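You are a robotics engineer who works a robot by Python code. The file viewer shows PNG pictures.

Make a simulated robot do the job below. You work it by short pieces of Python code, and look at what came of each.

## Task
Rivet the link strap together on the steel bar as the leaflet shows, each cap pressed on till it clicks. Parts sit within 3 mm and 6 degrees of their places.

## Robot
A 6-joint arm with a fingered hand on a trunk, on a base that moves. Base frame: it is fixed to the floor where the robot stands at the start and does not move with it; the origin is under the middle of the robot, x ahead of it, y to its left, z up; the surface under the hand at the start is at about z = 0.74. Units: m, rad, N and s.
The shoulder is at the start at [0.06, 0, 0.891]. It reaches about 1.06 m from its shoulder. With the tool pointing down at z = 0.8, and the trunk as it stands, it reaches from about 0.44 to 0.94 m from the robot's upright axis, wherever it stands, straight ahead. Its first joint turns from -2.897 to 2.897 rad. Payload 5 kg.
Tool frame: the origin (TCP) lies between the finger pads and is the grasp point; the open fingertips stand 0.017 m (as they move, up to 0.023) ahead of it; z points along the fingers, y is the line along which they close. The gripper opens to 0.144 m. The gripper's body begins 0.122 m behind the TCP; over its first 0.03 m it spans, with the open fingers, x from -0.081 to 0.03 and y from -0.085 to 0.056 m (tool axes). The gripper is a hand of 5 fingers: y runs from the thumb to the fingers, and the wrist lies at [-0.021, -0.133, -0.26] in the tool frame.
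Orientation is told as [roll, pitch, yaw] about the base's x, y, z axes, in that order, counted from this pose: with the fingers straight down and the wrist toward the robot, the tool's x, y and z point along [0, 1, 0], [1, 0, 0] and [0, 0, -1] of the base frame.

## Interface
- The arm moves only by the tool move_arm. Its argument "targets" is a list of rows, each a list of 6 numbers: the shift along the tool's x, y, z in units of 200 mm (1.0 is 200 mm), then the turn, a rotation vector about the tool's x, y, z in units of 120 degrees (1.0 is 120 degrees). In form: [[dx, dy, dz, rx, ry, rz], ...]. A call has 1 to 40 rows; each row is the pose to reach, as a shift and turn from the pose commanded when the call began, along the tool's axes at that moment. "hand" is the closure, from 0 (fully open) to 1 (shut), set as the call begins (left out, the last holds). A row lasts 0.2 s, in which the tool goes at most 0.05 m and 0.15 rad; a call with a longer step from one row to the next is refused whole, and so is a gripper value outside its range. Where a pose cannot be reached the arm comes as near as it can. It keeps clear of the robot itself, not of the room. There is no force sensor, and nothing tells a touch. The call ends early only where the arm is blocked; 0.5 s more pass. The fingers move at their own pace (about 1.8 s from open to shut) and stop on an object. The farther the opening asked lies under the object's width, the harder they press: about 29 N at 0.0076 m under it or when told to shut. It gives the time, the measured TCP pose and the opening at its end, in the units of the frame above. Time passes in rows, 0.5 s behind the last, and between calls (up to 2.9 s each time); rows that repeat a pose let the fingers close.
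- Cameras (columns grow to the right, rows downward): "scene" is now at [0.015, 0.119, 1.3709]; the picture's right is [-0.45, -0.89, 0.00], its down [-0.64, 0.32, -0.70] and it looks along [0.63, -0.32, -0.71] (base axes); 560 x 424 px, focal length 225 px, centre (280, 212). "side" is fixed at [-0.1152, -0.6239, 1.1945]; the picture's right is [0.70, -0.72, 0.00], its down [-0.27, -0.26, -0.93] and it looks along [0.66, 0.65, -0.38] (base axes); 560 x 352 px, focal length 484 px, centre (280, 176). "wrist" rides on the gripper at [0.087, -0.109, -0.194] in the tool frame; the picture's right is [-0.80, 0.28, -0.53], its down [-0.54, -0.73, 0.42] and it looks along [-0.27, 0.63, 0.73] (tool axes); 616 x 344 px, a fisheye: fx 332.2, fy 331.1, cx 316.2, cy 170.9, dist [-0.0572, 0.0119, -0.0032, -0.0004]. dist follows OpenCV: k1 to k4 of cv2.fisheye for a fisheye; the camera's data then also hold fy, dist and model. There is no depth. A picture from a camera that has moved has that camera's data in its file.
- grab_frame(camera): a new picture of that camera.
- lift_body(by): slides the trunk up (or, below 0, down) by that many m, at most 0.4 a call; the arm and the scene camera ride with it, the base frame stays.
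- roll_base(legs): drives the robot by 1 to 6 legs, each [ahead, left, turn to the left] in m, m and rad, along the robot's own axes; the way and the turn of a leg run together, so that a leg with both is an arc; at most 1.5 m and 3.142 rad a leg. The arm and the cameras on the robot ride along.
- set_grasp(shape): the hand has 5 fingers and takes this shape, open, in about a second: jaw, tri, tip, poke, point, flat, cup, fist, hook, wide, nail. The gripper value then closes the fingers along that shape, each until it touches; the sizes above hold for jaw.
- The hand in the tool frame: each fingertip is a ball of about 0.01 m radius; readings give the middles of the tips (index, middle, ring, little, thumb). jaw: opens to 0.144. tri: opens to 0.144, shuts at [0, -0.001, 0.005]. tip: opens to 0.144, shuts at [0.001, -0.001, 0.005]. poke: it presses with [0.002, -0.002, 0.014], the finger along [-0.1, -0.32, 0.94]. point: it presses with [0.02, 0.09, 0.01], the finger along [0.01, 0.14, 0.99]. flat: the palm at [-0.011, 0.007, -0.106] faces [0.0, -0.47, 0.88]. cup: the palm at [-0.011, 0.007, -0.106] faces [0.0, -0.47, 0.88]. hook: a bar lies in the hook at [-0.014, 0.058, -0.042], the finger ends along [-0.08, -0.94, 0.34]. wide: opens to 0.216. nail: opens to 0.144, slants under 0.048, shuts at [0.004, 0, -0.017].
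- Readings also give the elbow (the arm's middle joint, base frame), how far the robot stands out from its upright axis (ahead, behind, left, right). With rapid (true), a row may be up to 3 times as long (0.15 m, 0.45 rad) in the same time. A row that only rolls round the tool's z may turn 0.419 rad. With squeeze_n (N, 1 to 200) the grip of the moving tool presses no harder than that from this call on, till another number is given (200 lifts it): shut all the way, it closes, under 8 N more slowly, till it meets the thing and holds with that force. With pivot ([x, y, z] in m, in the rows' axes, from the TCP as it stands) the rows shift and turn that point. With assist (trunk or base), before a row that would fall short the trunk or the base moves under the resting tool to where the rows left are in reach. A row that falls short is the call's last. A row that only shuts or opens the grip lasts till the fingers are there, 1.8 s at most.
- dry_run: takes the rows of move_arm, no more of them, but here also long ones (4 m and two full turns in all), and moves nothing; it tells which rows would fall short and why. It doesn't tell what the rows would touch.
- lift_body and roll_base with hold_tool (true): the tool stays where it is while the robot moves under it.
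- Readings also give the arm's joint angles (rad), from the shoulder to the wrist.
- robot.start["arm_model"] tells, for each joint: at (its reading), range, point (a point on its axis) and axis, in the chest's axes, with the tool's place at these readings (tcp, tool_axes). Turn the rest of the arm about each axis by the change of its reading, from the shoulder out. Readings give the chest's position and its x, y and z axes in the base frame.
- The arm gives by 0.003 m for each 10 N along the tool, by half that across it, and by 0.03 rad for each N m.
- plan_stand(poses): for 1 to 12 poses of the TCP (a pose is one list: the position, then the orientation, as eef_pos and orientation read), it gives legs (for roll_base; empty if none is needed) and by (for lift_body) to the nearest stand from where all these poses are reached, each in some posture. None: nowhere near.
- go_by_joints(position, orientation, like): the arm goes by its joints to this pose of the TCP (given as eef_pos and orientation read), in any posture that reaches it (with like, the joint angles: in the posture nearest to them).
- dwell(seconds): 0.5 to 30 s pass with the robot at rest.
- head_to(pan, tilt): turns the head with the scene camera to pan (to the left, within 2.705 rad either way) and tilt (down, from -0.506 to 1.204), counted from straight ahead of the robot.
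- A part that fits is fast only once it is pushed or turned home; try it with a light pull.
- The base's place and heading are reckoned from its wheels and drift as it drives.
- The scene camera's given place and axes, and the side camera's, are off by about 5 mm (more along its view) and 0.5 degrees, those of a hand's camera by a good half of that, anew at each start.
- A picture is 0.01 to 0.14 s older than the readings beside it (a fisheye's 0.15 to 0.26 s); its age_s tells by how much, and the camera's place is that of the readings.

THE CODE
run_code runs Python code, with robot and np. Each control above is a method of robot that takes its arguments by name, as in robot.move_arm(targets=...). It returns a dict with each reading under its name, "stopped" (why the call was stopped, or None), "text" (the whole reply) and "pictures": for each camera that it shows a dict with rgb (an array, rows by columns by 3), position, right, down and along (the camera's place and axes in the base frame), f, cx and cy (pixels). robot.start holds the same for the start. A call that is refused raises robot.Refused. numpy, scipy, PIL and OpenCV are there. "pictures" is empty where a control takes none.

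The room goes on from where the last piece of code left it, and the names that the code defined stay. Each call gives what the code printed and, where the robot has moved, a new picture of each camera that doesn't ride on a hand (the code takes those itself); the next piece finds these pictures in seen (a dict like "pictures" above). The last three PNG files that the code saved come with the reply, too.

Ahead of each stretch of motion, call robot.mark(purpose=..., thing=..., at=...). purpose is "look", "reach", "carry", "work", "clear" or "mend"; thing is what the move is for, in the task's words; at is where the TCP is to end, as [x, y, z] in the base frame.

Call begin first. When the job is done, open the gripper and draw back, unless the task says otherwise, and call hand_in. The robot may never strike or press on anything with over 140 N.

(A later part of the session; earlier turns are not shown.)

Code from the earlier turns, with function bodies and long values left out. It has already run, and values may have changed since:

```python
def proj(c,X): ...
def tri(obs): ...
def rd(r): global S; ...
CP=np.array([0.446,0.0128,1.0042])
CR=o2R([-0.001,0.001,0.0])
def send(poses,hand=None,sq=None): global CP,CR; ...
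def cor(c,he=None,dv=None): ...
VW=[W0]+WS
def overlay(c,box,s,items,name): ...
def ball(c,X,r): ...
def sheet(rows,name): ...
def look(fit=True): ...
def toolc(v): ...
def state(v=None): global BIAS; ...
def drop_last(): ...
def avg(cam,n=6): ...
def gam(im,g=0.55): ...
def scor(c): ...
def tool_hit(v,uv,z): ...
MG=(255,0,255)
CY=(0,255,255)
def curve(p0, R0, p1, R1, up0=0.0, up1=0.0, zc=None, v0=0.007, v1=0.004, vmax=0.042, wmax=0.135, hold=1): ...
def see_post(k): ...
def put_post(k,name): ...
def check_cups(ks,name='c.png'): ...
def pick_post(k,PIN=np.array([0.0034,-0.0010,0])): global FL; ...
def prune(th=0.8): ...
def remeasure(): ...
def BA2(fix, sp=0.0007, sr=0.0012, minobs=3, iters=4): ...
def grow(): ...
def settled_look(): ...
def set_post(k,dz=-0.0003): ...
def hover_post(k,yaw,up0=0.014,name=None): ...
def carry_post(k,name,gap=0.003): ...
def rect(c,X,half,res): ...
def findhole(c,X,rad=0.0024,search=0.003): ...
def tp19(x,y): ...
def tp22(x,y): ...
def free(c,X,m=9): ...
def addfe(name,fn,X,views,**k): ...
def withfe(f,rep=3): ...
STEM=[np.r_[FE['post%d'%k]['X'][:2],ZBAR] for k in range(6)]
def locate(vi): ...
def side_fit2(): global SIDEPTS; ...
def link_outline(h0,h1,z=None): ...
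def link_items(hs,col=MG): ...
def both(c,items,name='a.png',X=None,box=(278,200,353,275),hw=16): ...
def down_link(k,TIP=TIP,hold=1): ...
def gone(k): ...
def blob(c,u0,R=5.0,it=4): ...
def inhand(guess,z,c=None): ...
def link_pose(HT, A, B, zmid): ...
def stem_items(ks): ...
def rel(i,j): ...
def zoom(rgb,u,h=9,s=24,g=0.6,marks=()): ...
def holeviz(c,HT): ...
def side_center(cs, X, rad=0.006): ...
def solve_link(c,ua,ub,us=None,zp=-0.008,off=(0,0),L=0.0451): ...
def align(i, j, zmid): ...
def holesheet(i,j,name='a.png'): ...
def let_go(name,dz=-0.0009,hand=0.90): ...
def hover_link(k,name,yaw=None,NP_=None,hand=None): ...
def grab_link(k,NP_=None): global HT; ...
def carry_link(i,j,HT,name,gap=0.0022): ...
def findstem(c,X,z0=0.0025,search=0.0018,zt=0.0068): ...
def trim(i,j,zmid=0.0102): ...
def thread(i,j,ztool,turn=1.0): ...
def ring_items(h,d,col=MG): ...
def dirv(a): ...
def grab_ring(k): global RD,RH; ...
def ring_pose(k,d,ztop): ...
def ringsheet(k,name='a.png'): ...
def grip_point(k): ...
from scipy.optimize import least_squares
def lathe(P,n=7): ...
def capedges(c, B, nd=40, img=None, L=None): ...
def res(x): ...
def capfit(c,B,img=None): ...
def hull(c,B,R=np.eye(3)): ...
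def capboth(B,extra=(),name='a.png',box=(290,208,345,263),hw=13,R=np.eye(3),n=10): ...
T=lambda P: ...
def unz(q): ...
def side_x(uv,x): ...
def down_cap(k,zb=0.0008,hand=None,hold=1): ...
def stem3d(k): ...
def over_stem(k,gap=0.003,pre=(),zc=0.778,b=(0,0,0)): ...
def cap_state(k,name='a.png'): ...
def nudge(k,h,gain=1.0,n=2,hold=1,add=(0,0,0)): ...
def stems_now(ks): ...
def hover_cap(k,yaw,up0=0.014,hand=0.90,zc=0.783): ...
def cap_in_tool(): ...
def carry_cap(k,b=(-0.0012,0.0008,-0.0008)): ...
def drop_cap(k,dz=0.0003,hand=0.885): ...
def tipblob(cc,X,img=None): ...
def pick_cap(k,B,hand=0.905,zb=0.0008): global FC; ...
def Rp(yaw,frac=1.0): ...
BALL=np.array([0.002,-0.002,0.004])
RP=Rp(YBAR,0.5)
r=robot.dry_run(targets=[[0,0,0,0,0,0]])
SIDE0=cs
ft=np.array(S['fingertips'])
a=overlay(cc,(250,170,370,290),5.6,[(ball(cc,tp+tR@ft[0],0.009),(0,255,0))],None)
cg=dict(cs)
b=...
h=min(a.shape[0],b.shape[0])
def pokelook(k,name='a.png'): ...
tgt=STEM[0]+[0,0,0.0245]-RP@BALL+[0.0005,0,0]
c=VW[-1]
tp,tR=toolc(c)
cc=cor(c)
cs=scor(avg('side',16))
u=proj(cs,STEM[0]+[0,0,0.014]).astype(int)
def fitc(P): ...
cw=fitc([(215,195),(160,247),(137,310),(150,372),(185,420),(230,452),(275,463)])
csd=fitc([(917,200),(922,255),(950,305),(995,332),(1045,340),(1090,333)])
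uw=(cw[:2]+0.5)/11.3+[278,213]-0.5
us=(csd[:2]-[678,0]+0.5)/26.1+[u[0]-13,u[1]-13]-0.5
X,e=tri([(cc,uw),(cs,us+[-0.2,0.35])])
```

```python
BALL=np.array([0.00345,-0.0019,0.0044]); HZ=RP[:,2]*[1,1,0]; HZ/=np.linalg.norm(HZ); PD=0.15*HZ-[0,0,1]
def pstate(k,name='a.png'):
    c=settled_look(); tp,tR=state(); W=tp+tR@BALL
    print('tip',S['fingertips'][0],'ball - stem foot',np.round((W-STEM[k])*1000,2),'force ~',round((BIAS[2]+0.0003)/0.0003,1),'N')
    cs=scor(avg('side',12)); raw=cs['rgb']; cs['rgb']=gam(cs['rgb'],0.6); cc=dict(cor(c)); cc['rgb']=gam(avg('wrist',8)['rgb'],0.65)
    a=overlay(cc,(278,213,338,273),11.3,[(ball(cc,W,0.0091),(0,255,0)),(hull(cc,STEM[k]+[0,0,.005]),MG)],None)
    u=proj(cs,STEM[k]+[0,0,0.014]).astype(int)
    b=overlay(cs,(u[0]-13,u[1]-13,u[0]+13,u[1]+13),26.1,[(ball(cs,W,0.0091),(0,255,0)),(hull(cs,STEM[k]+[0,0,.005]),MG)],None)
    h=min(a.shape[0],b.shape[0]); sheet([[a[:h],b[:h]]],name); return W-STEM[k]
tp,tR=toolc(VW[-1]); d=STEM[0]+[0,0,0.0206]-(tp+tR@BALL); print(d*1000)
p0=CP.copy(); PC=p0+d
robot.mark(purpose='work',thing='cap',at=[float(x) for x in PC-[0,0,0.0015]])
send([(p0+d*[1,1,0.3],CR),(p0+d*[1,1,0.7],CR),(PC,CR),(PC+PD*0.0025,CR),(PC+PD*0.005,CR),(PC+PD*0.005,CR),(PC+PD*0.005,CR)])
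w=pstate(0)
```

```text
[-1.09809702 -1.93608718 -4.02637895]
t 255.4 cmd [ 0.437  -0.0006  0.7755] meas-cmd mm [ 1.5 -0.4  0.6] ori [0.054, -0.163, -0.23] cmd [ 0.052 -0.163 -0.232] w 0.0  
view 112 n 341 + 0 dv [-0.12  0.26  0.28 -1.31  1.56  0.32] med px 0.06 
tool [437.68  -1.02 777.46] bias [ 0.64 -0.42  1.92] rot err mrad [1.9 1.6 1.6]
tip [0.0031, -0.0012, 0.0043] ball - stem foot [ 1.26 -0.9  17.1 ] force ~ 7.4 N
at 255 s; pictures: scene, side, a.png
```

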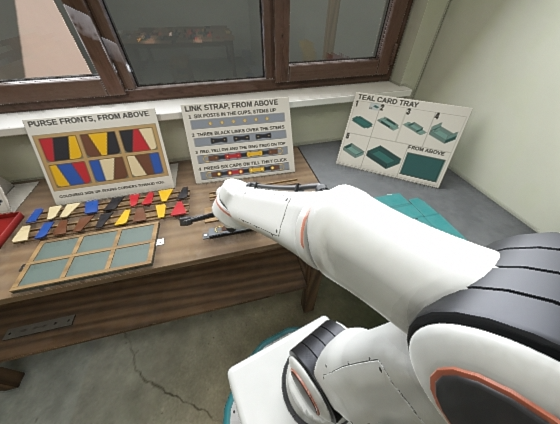

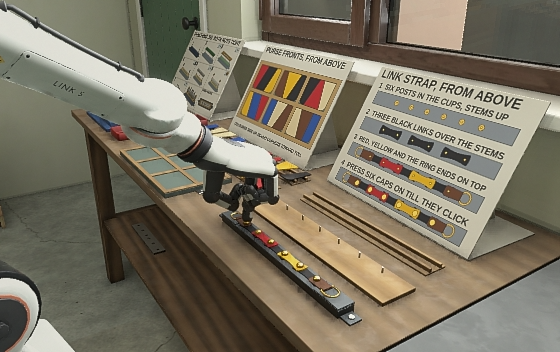

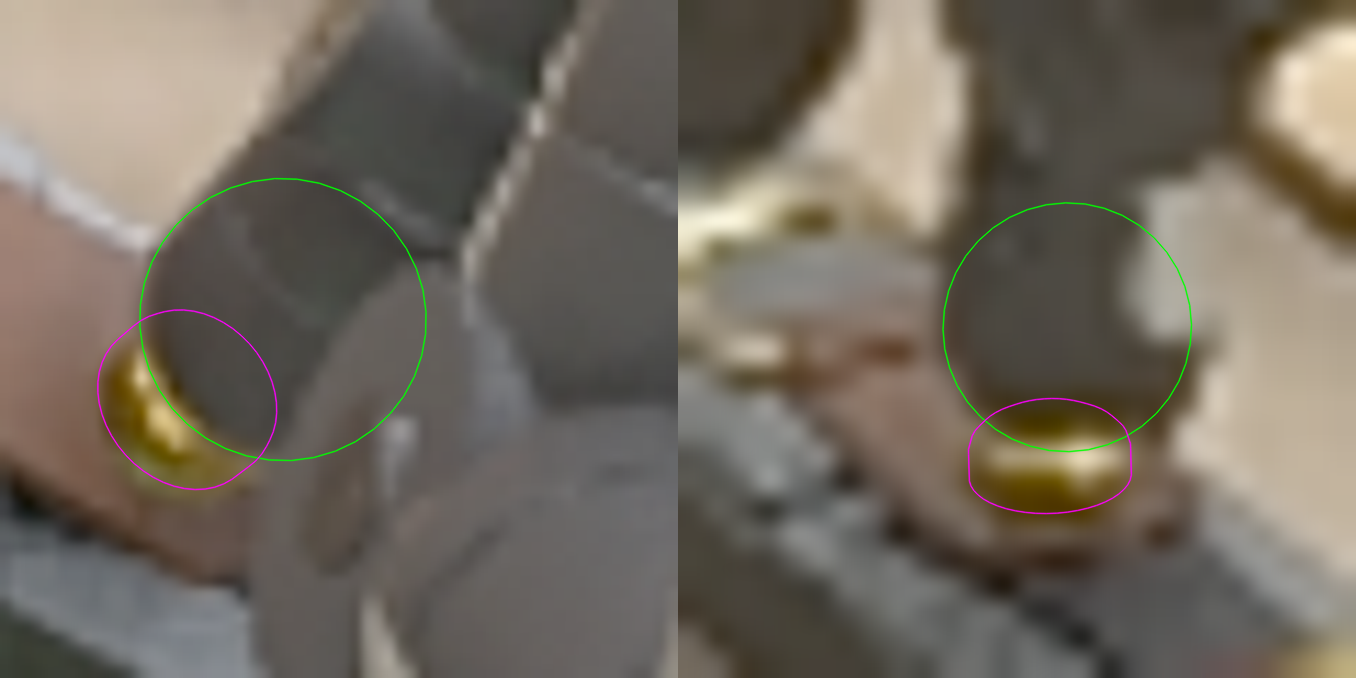

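```python
p0=CP.copy(); d=np.array([0.0002,0.0005,-0.008])
send([(p0+d*f,CR) for f in (0.33,0.67,1,1,1)]); w=pstate(0)
```

```text
t 256.5 cmd [ 0.4372 -0.0001  0.7675] meas-cmd mm [ 1.4 -1.4  8.5] ori [0.056, -0.169, -0.23] cmd [ 0.052 -0.163 -0.232] w 0.0  
view 113 n 338 + 0 dv [ 0.99  0.14  0.57 -1.25  1.58 -1.01] med px 0.07 
tool [438.34  -0.52 776.35] bias [ 1.11 -0.42  8.81] rot err mrad [ 3.5 -6.5  2.7]
tip [0.0043, -0.0018, 0.003] ball - stem foot [ 1.96 -0.39 15.99] force ~ 30.4 N
at 257 s; pictures: scene, side, a.png
```

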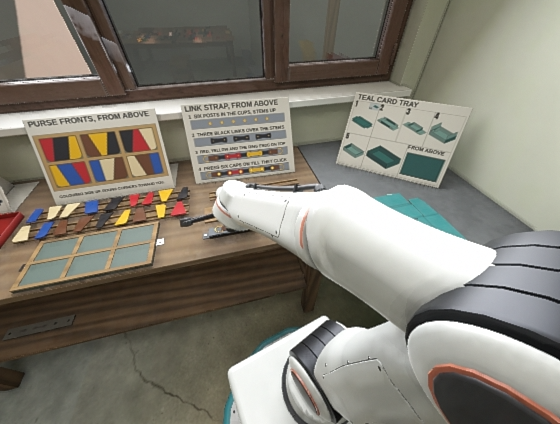

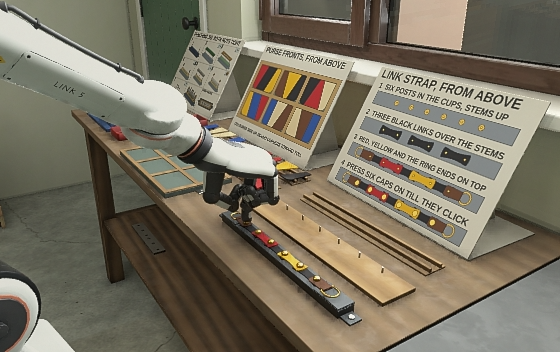

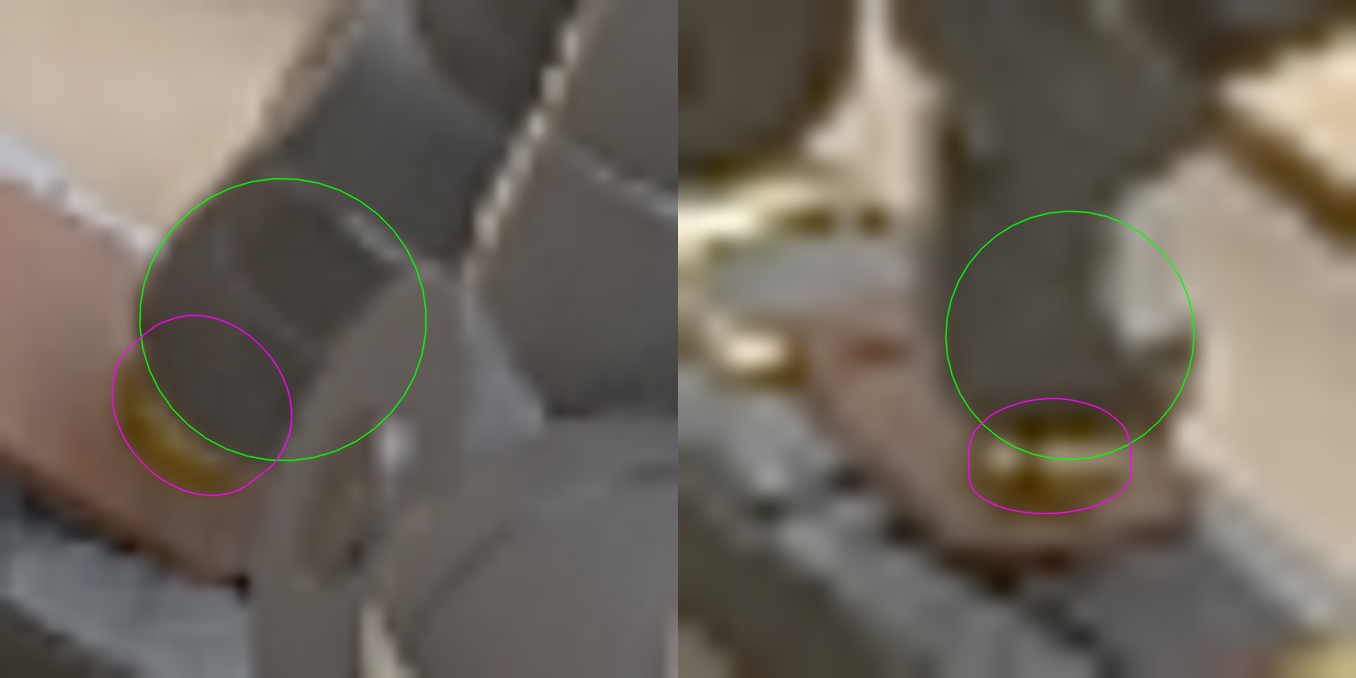

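```python
BIASF=np.array([0.0002,0.0001,0.0])
def next_cap(k,h=0.0235,unload=0.011):
    robot.mark(purpose='reach',thing='cap',at=[float(x) for x in STEM[k]+[0,0,0.0206]-RP@BALL])
    a=CP-[0.05*HZ[0]*unload,0.05*HZ[1]*unload,0]+[0,0,unload]; tgt=STEM[k]+[0,0,h]-RP@BALL-BIASF
    P=[((CP+a)/2,RP),(a,RP)]+curve(a,RP,tgt,RP,up0=0.008,up1=0.003,zc=tgt[2]+0.008,v0=0.007,v1=0.004,hold=2)
    send(P); return pstate(k)
def sidecaps(name='b.png',ref=None):
    cs=scor(avg('side',20)); ref=SIDE0 if ref is None else ref
    sheet([[zoom(c_['rgb'],proj(cs,STEM[k]+[0,0,.008]),h=6,s=17,g=0.8,marks=[(proj(cs,hull(cs,STEM[k]+[0,0,.005])),MG)]) for k in range(6)] for c_ in (ref,cs)],name); return cs
STEM[2]=STEM[2]+[0.0005,0,0]
w=next_cap(1); cs=sidecaps()
cc=dict(cor(VW[-1])); cc['rgb']=avg('wrist',10)['rgb']
sheet([[zoom(cc['rgb'],proj(cc,STEM[0]+[0,0,.008]),h=18,s=16,g=0.8,marks=[(proj(cc,hull(cc,STEM[0]+[0,0,.005])),MG),(proj(cc,hull(cc,STEM[0]+[0,0,.0068])),CY)])]],'c.png')
```

```text
t 258.4 cmd [ 0.4254 -0.0444  0.7839] meas-cmd mm [ 1.6  0.4 -0.9] ori [0.053, -0.16, -0.23] cmd [ 0.052 -0.163 -0.232] w 0.0  
view 114 n 343 + 0 dv [ 0.28  0.91 -0.25  1.06  2.76 -0.7 ] med px 0.08 
tool [426.48 -44.08 782.24] bias [ 1.08  0.34 -1.63] rot err mrad [3.5 4.4 1.6]
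tip [0.002, 0.0005, 0.0038] ball - stem foot [ 0.86  0.26 21.88] force ~ -4.4 N
at 258 s; pictures: scene, side, a.png, b.png, c.png
```

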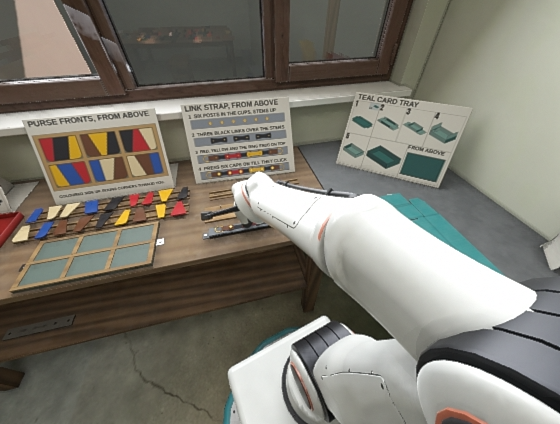

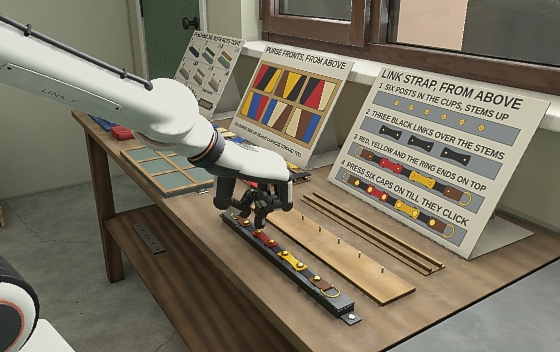

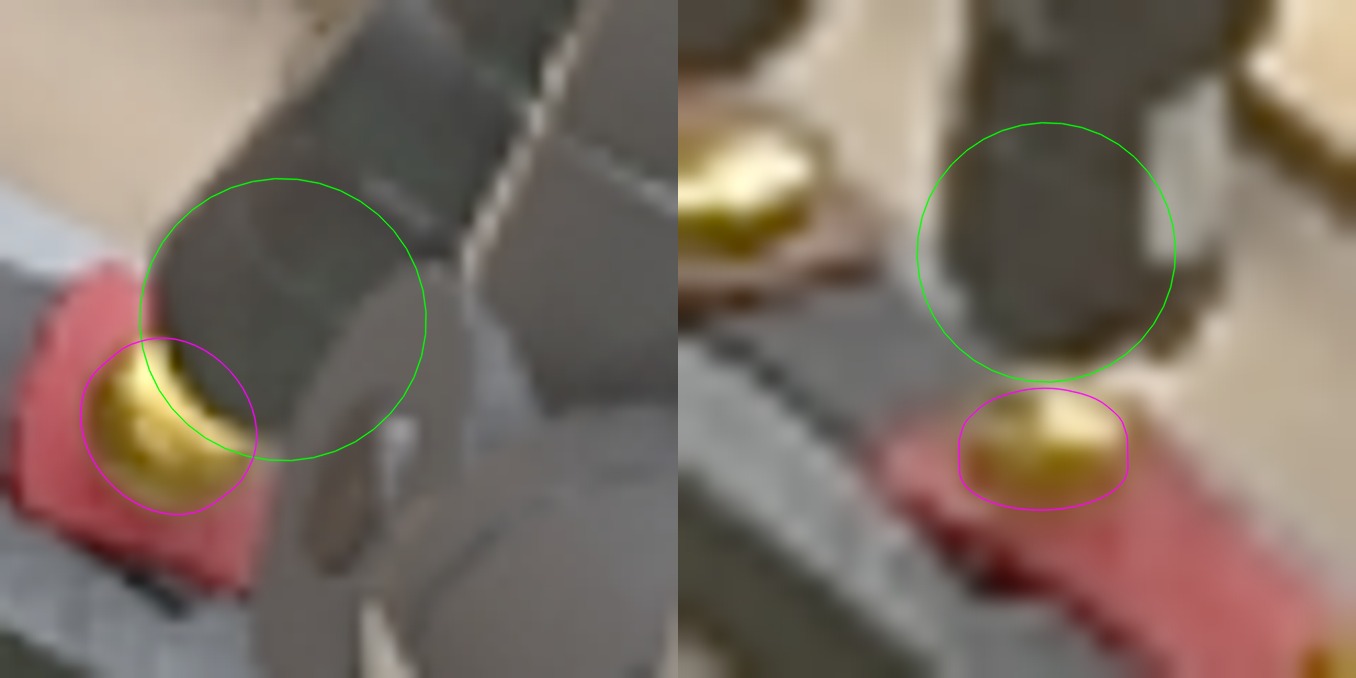

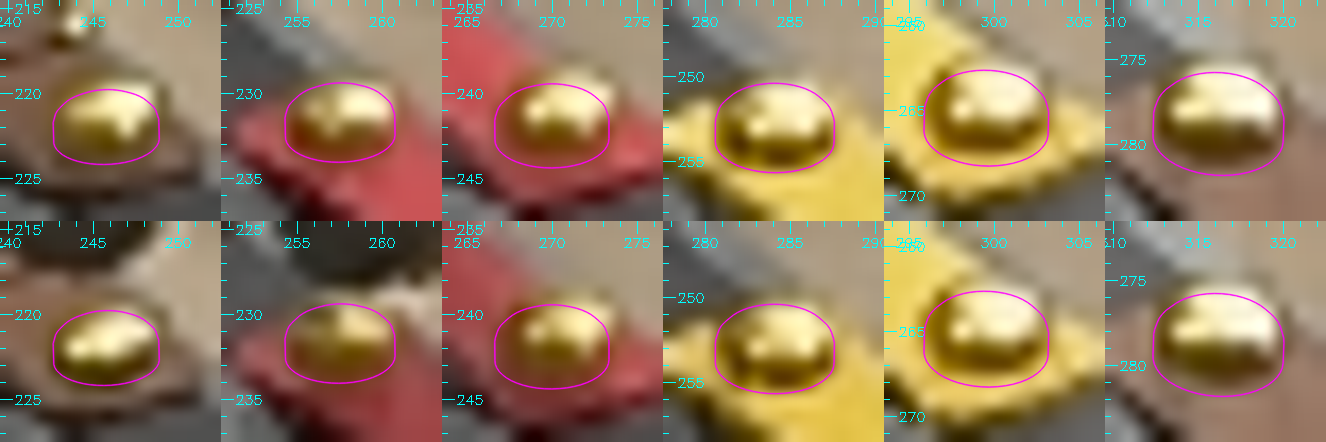

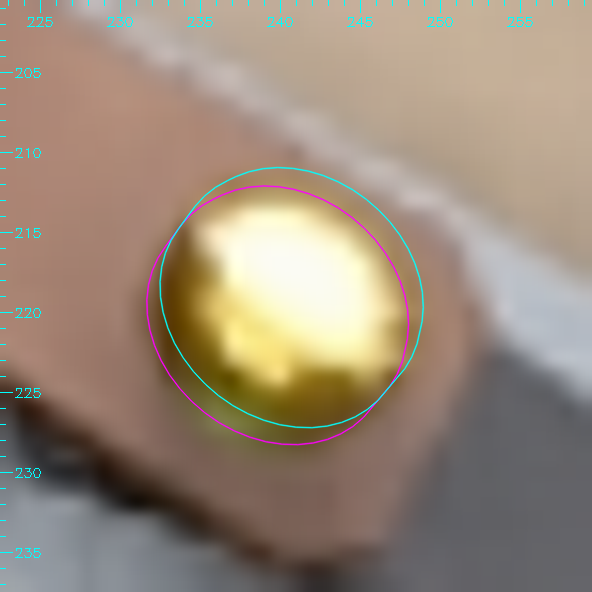

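```python
def press(k,tipoff=(0,0,0),zc=0.0052,slope=0.10,gain=0.85):
    tp,tR=toolc(VW[-1]); W=tp+tR@(BALL+np.array(tipoff)); d=(STEM[k]-W)*[gain,gain,0]; print('centre by',np.round(d*1000,2))
    zc0=(CP+RP@BALL-STEM[k])[2]; p0=CP.copy(); pc=p0+d+[0,0,0.0198-zc0]; L=0.0198-zc; pd=slope*HZ-[0,0,1]
    robot.mark(purpose='work',thing='cap',at=[float(x) for x in pc-[0,0,0.003]])
    P=[(p0+d+[0,0,(0.0198-zc0)*0.4],RP),(pc,RP)]+[(pc+pd*L*f,RP) for f in (0.2,0.4,0.6,0.8,1,1,1)]
    send(P); return pstate(k)
w=press(1,tipoff=(0,0.0018,0))
```

```text
centre by [-2.2   0.13 -0.  ]
t 260.7 cmd [ 0.4247 -0.0442  0.7656] meas-cmd mm [ 3.2 -0.4 10.5] ori [0.055, -0.172, -0.229] cmd [ 0.052 -0.163 -0.232] w 0.0  
view 115 n 350 + 0 dv [ 0.5   0.37 -0.97 -1.27  0.09 -0.02] med px 0.07 
tool [426.97 -44.18 776.47] bias [ 2.32  0.   10.9 ] rot err mrad [ 1.5 -8.5  2.3]
tip [0.0038, -0.0024, 0.0035] ball - stem foot [ 1.4   0.14 16.1 ] force ~ 37.3 N
at 261 s; pictures: scene, side, a.png
```

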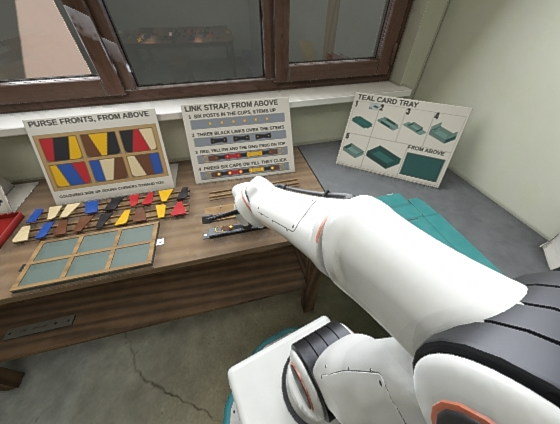

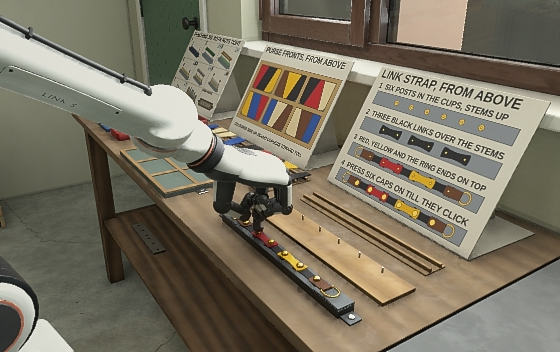

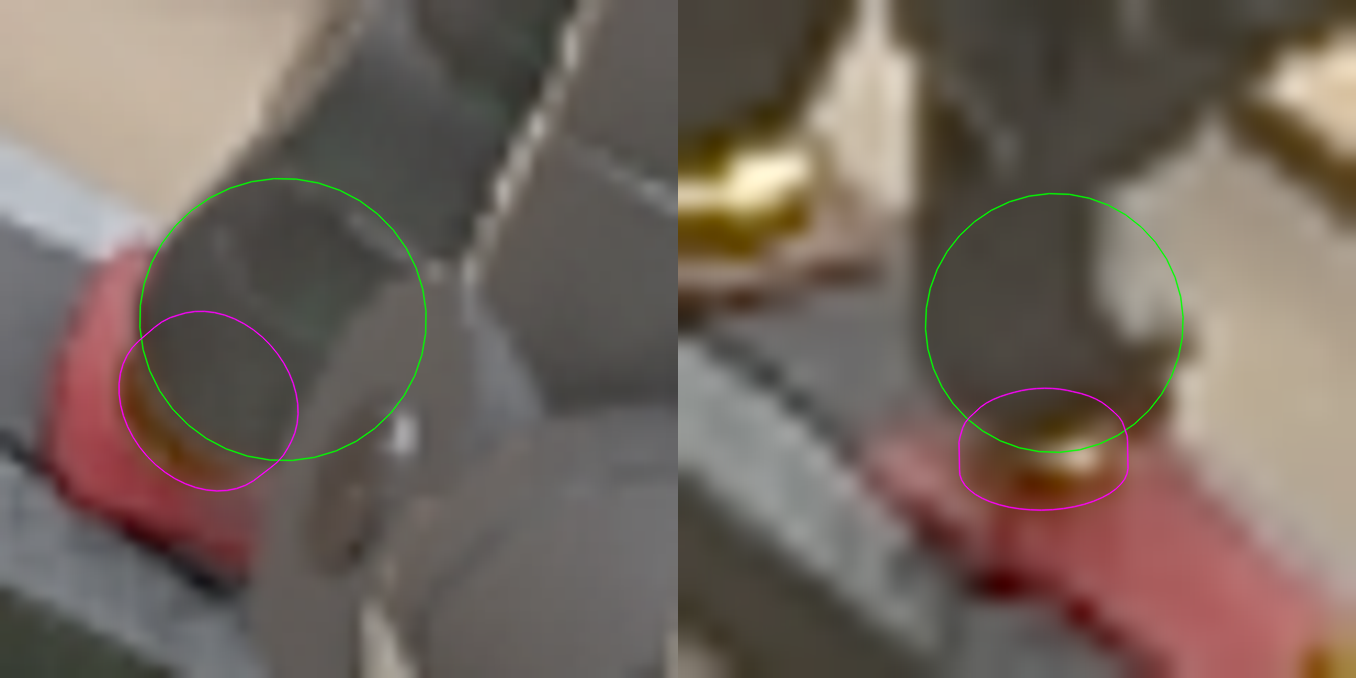

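```python
BIASF=np.array([0.0020,0.0001,-0.0008])
def prevcap(k,name='c.png'):
    cc=dict(cor(VW[-1])); cc['rgb']=avg('wrist',10)['rgb']
    sheet([[zoom(cc['rgb'],proj(cc,STEM[j]+[0,0,.008]),h=18,s=14,g=0.8,marks=[(proj(cc,hull(cc,STEM[j]+[0,0,.005])),MG),(proj(cc,hull(cc,STEM[j]+[0,0,.0068])),CY)]) for j in (k-1,k) if j>=0]],name)
w=next_cap(2,unload=0.013); cs=sidecaps(); prevcap(1)
```

```text
t 262.6 cmd [ 0.4133 -0.0874  0.7847] meas-cmd mm [-1.9 -0.5 -1.8] ori [0.054, -0.16, -0.23] cmd [ 0.052 -0.163 -0.232] w 0.0  
view 116 n 321 + 0 dv [-0.69  0.28 -1.18 -0.34 -0.45  1.62] med px 0.08 
tool [411.62 -87.56 783.51] bias [-1.72 -0.14 -1.16] rot err mrad [2.7 4.3 1.6]
tip [0.0026, 0.0016, 0.0044] ball - stem foot [-3.74 -0.23 23.15] force ~ -2.9 N
at 263 s; pictures: scene, side, a.png, b.png, c.png
```

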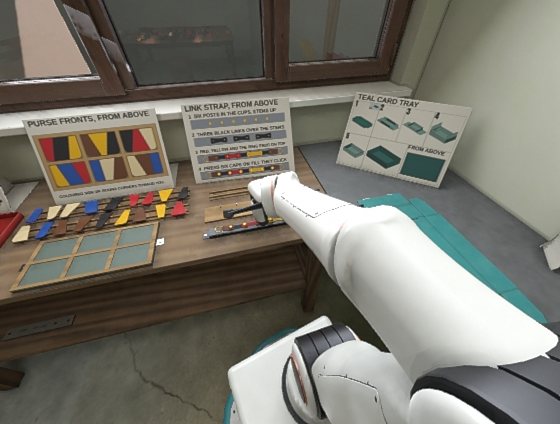

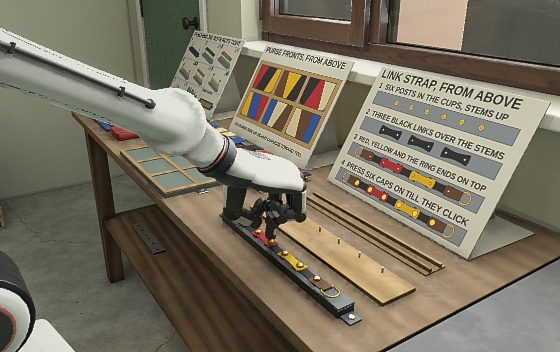

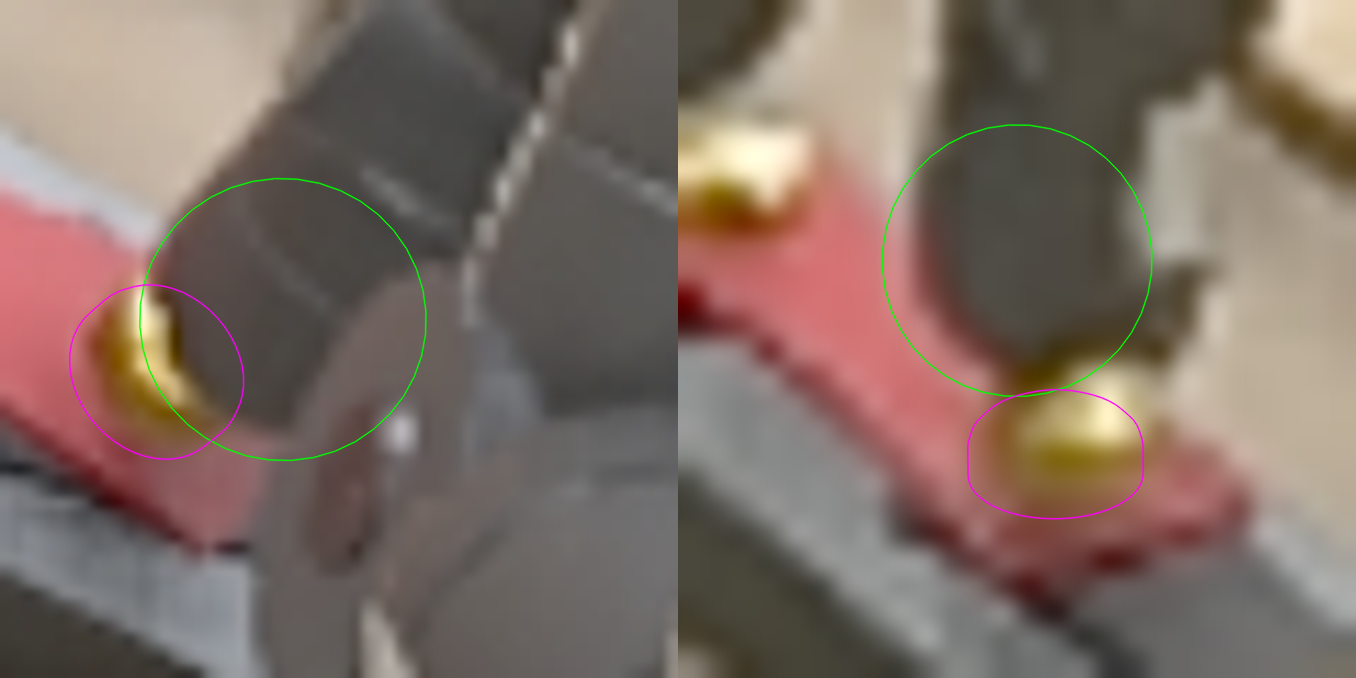

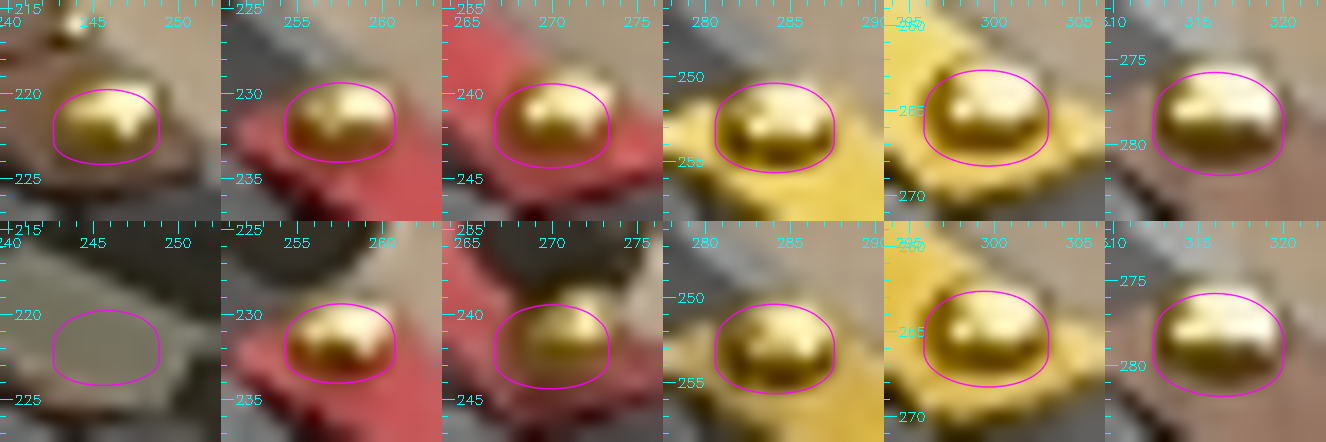

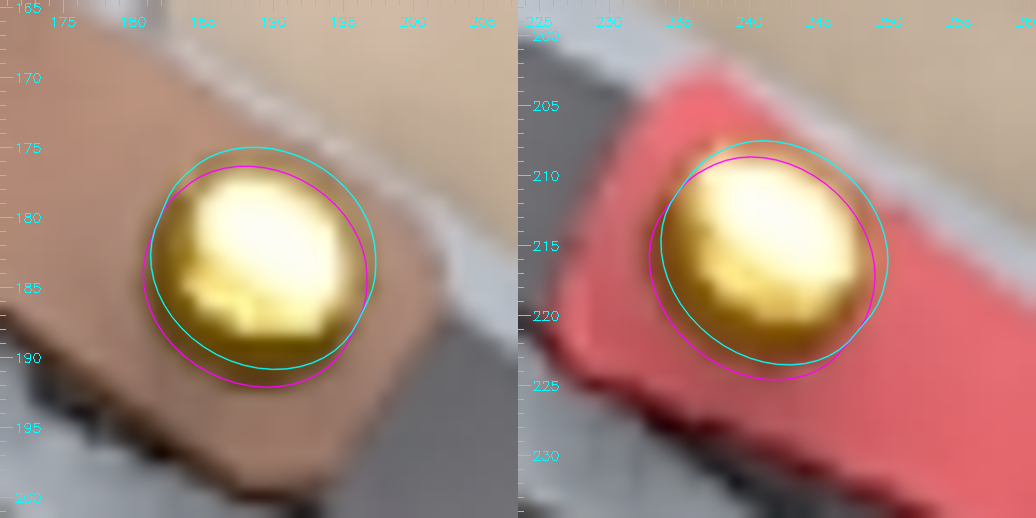

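```python
w=press(2,tipoff=(-0.0003,0.0023,0),slope=0.03,gain=0.6,zc=0.0045)
```

```text
centre by [ 0.96  0.62 -0.  ]
t 264.5 cmd [ 0.4148 -0.0868  0.7649] meas-cmd mm [ 2.2 -0.1 11.7] ori [0.054, -0.174, -0.231] cmd [ 0.052 -0.163 -0.232] w 0.0  
view 117 n 307 + 0 dv [ 0.03  0.25  0.66 -1.3  -1.91  1.13] med px 0.07 
tool [416.56 -87.79 776.27] bias [ 1.81 -1.03 11.4 ] rot err mrad [ -0.1 -10.9   0.8]
tip [0.0043, -0.0018, 0.0037] ball - stem foot [ 1.27 -0.48 15.89] force ~ 39.0 N
at 265 s; pictures: scene, side, a.png
```

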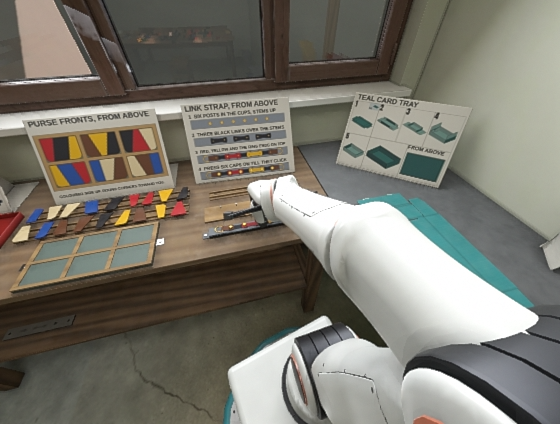

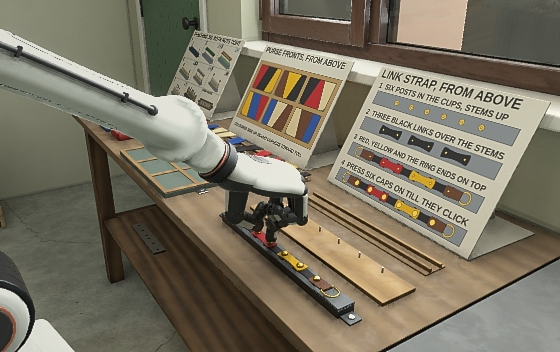

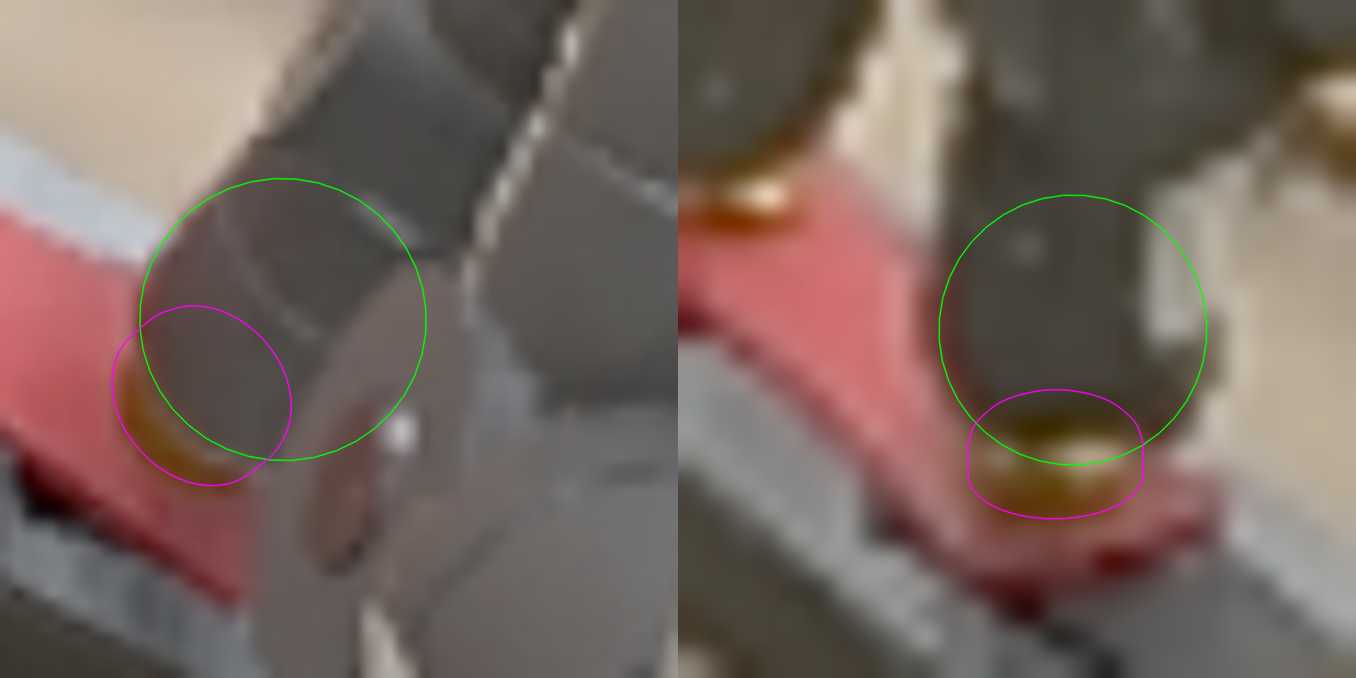

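```python
BIASF=np.array([0.0012,0.0,-0.0010])
w=next_cap(3,unload=0.013); cs=sidecaps(); prevcap(2)
```

```text
t 266.4 cmd [ 0.4044 -0.1312  0.7849] meas-cmd mm [1.2 0.  1. ] ori [0.054, -0.162, -0.23] cmd [ 0.052 -0.163 -0.232] w 0.0  
view 118 n 300 + 0 dv [ 0.31  0.11  0.26  1.29  0.86 -1.01] med px 0.08 
tool [ 404.95 -130.93  785.86] bias [0.52 0.3  0.99] rot err mrad [3.4 3.6 0.6]
tip [0.0042, -0.0022, 0.0034] ball - stem foot [-0.69  0.31 25.5 ] force ~ 4.3 N
at 266 s; pictures: scene, side, a.png, b.png, c.png
```

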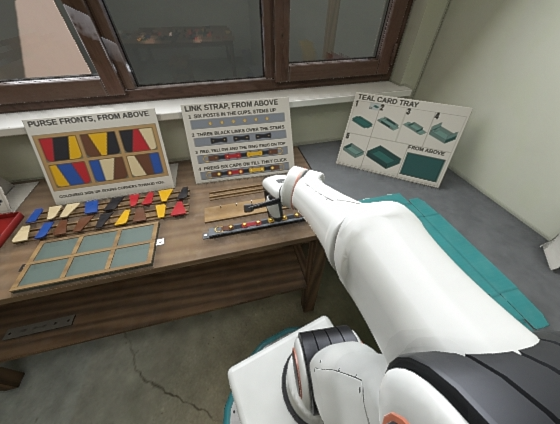

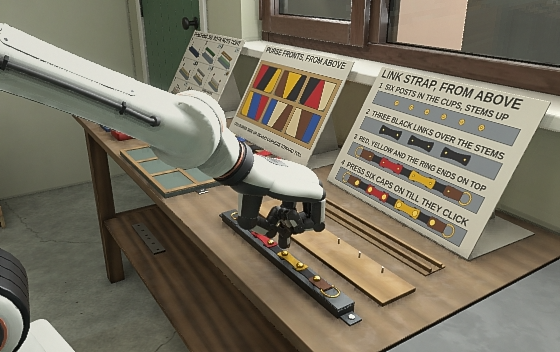

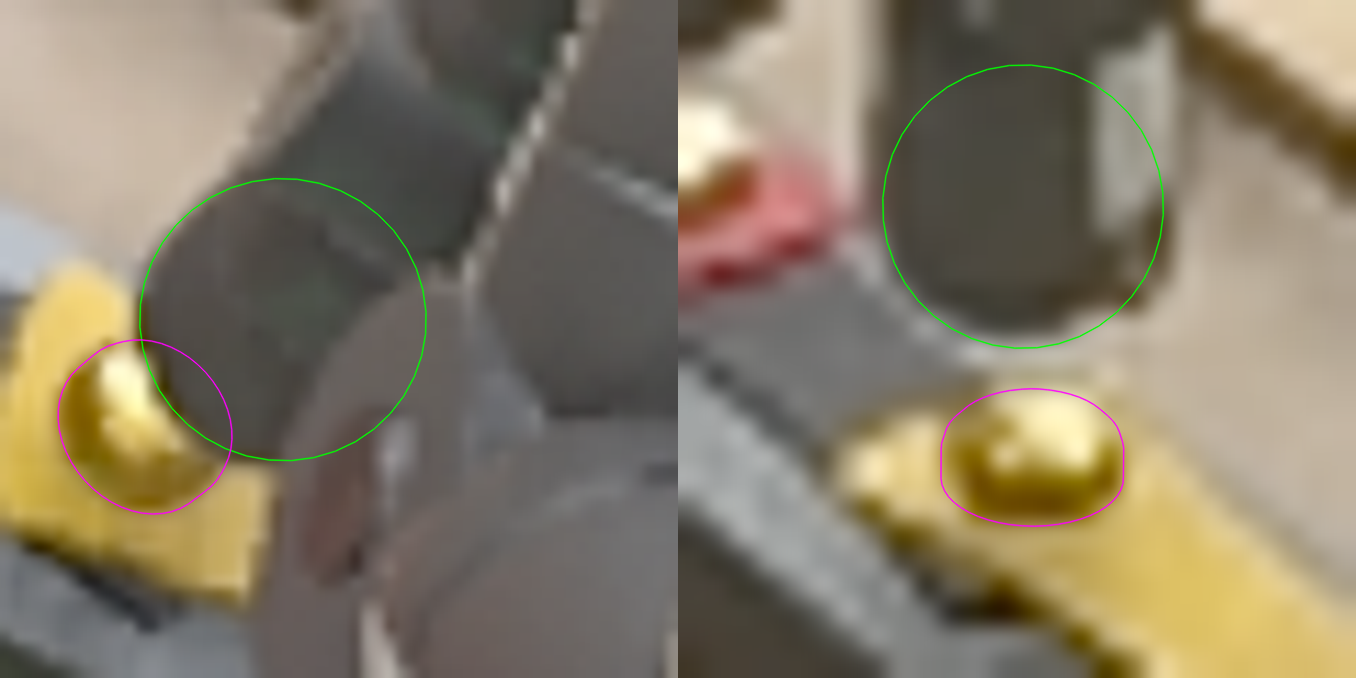

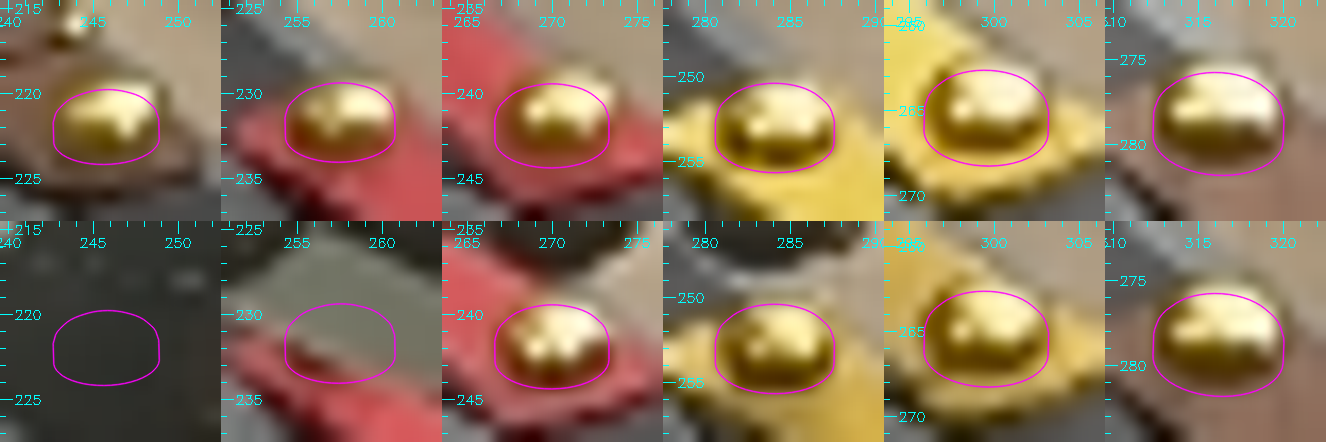

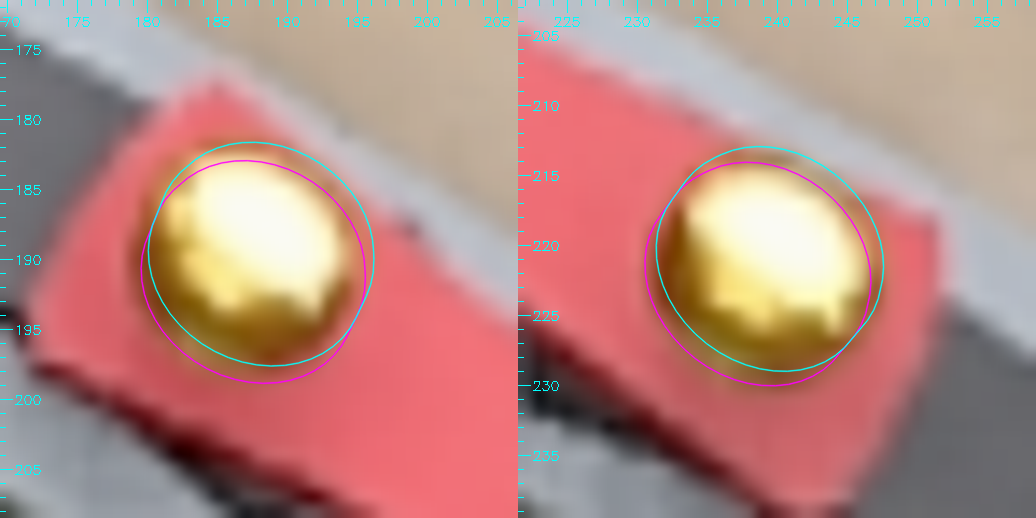

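```python
w=press(3,tipoff=(0,0.0005,0),slope=0.0,gain=0.6,zc=0.0045)
```

```text
centre by [ 0.13 -0.12 -0.  ]
t 268.3 cmd [ 0.4045 -0.1313  0.7649] meas-cmd mm [ 1.2 -2.1 10.8] ori [0.053, -0.178, -0.232] cmd [ 0.052 -0.163 -0.232] w 0.0  
view 119 n 288 + 0 dv [ 0.92  0.05  0.51 -0.9   0.17 -1.04] med px 0.09 
tool [ 405.63 -132.52  776.17] bias [ 1.08 -1.17 11.3 ] rot err mrad [ -1.8 -13.2  -0.3]
tip [0.0041, -0.0007, 0.0037] ball - stem foot [ 0.07 -1.3  15.79] force ~ 38.7 N
at 268 s; pictures: scene, side, a.png
```

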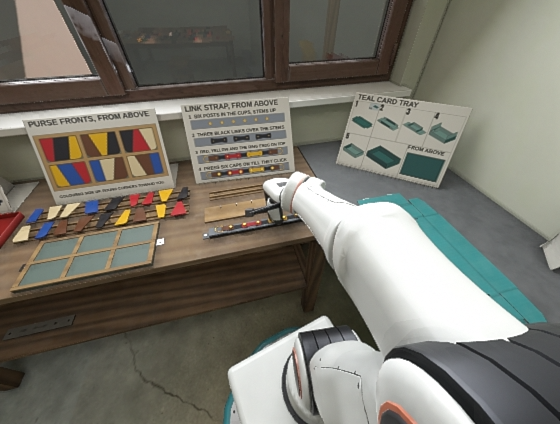

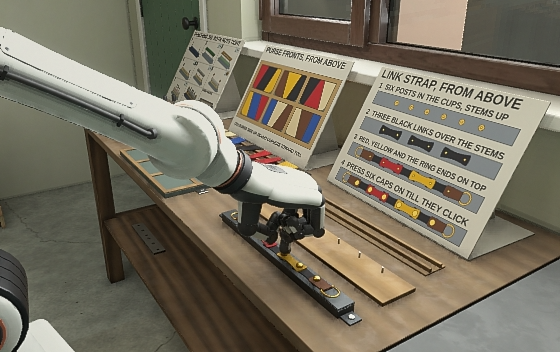

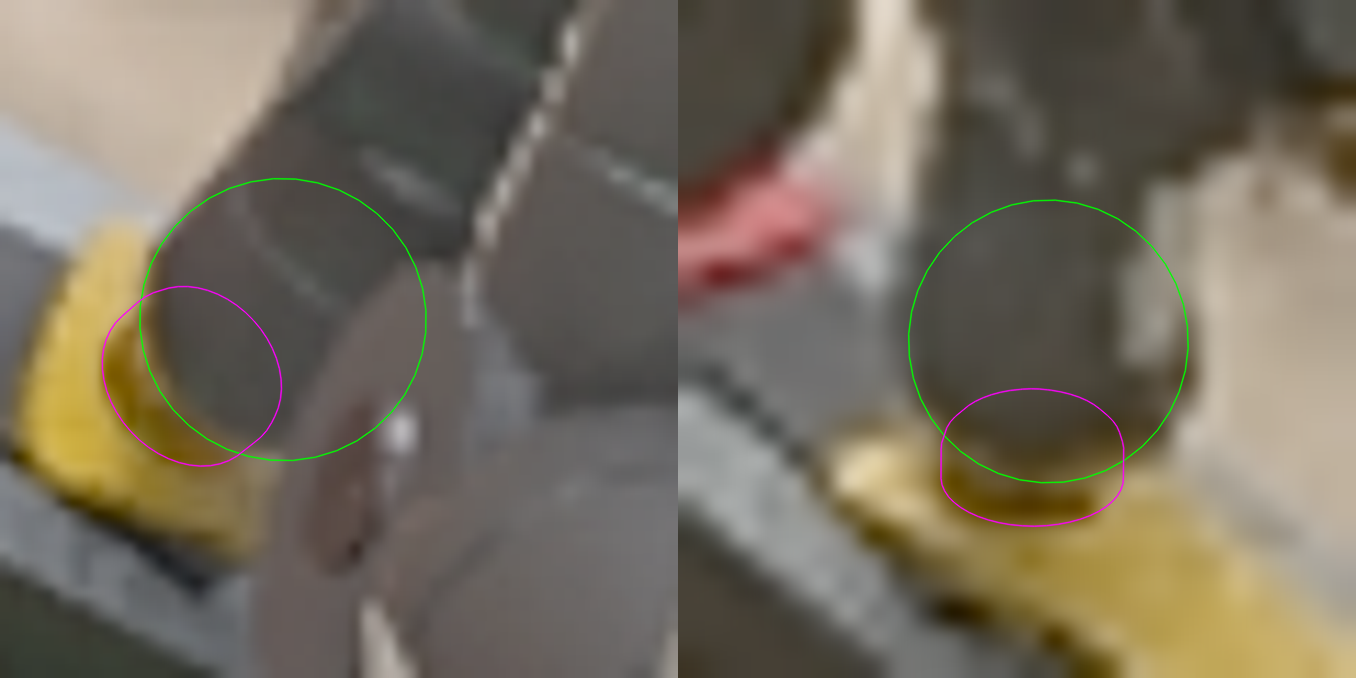

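```python
BIASF=np.array([0.0012,0.0,-0.0005])
w=next_cap(4,unload=0.013); cs=sidecaps(); prevcap(3)
```

```text
t 270.4 cmd [ 0.3941 -0.1759  0.7844] meas-cmd mm [ 0.5 -1.2 -1.1] ori [0.052, -0.164, -0.229] cmd [ 0.052 -0.163 -0.232] w 0.0  
view 120 n 252 + 0 dv [-1.24  1.11 -0.21 -0.22 -1.61  0.24] med px 0.07 
tool [ 393.91 -175.48  784.58] bias [-0.18  0.41  0.22] rot err mrad [1.2 1.4 1.7]
tip [0.0032, 0.0001, 0.0037] ball - stem foot [-1.39  0.41 24.22] force ~ 1.7 N
at 270 s; pictures: scene, side, a.png, b.png, c.png
```

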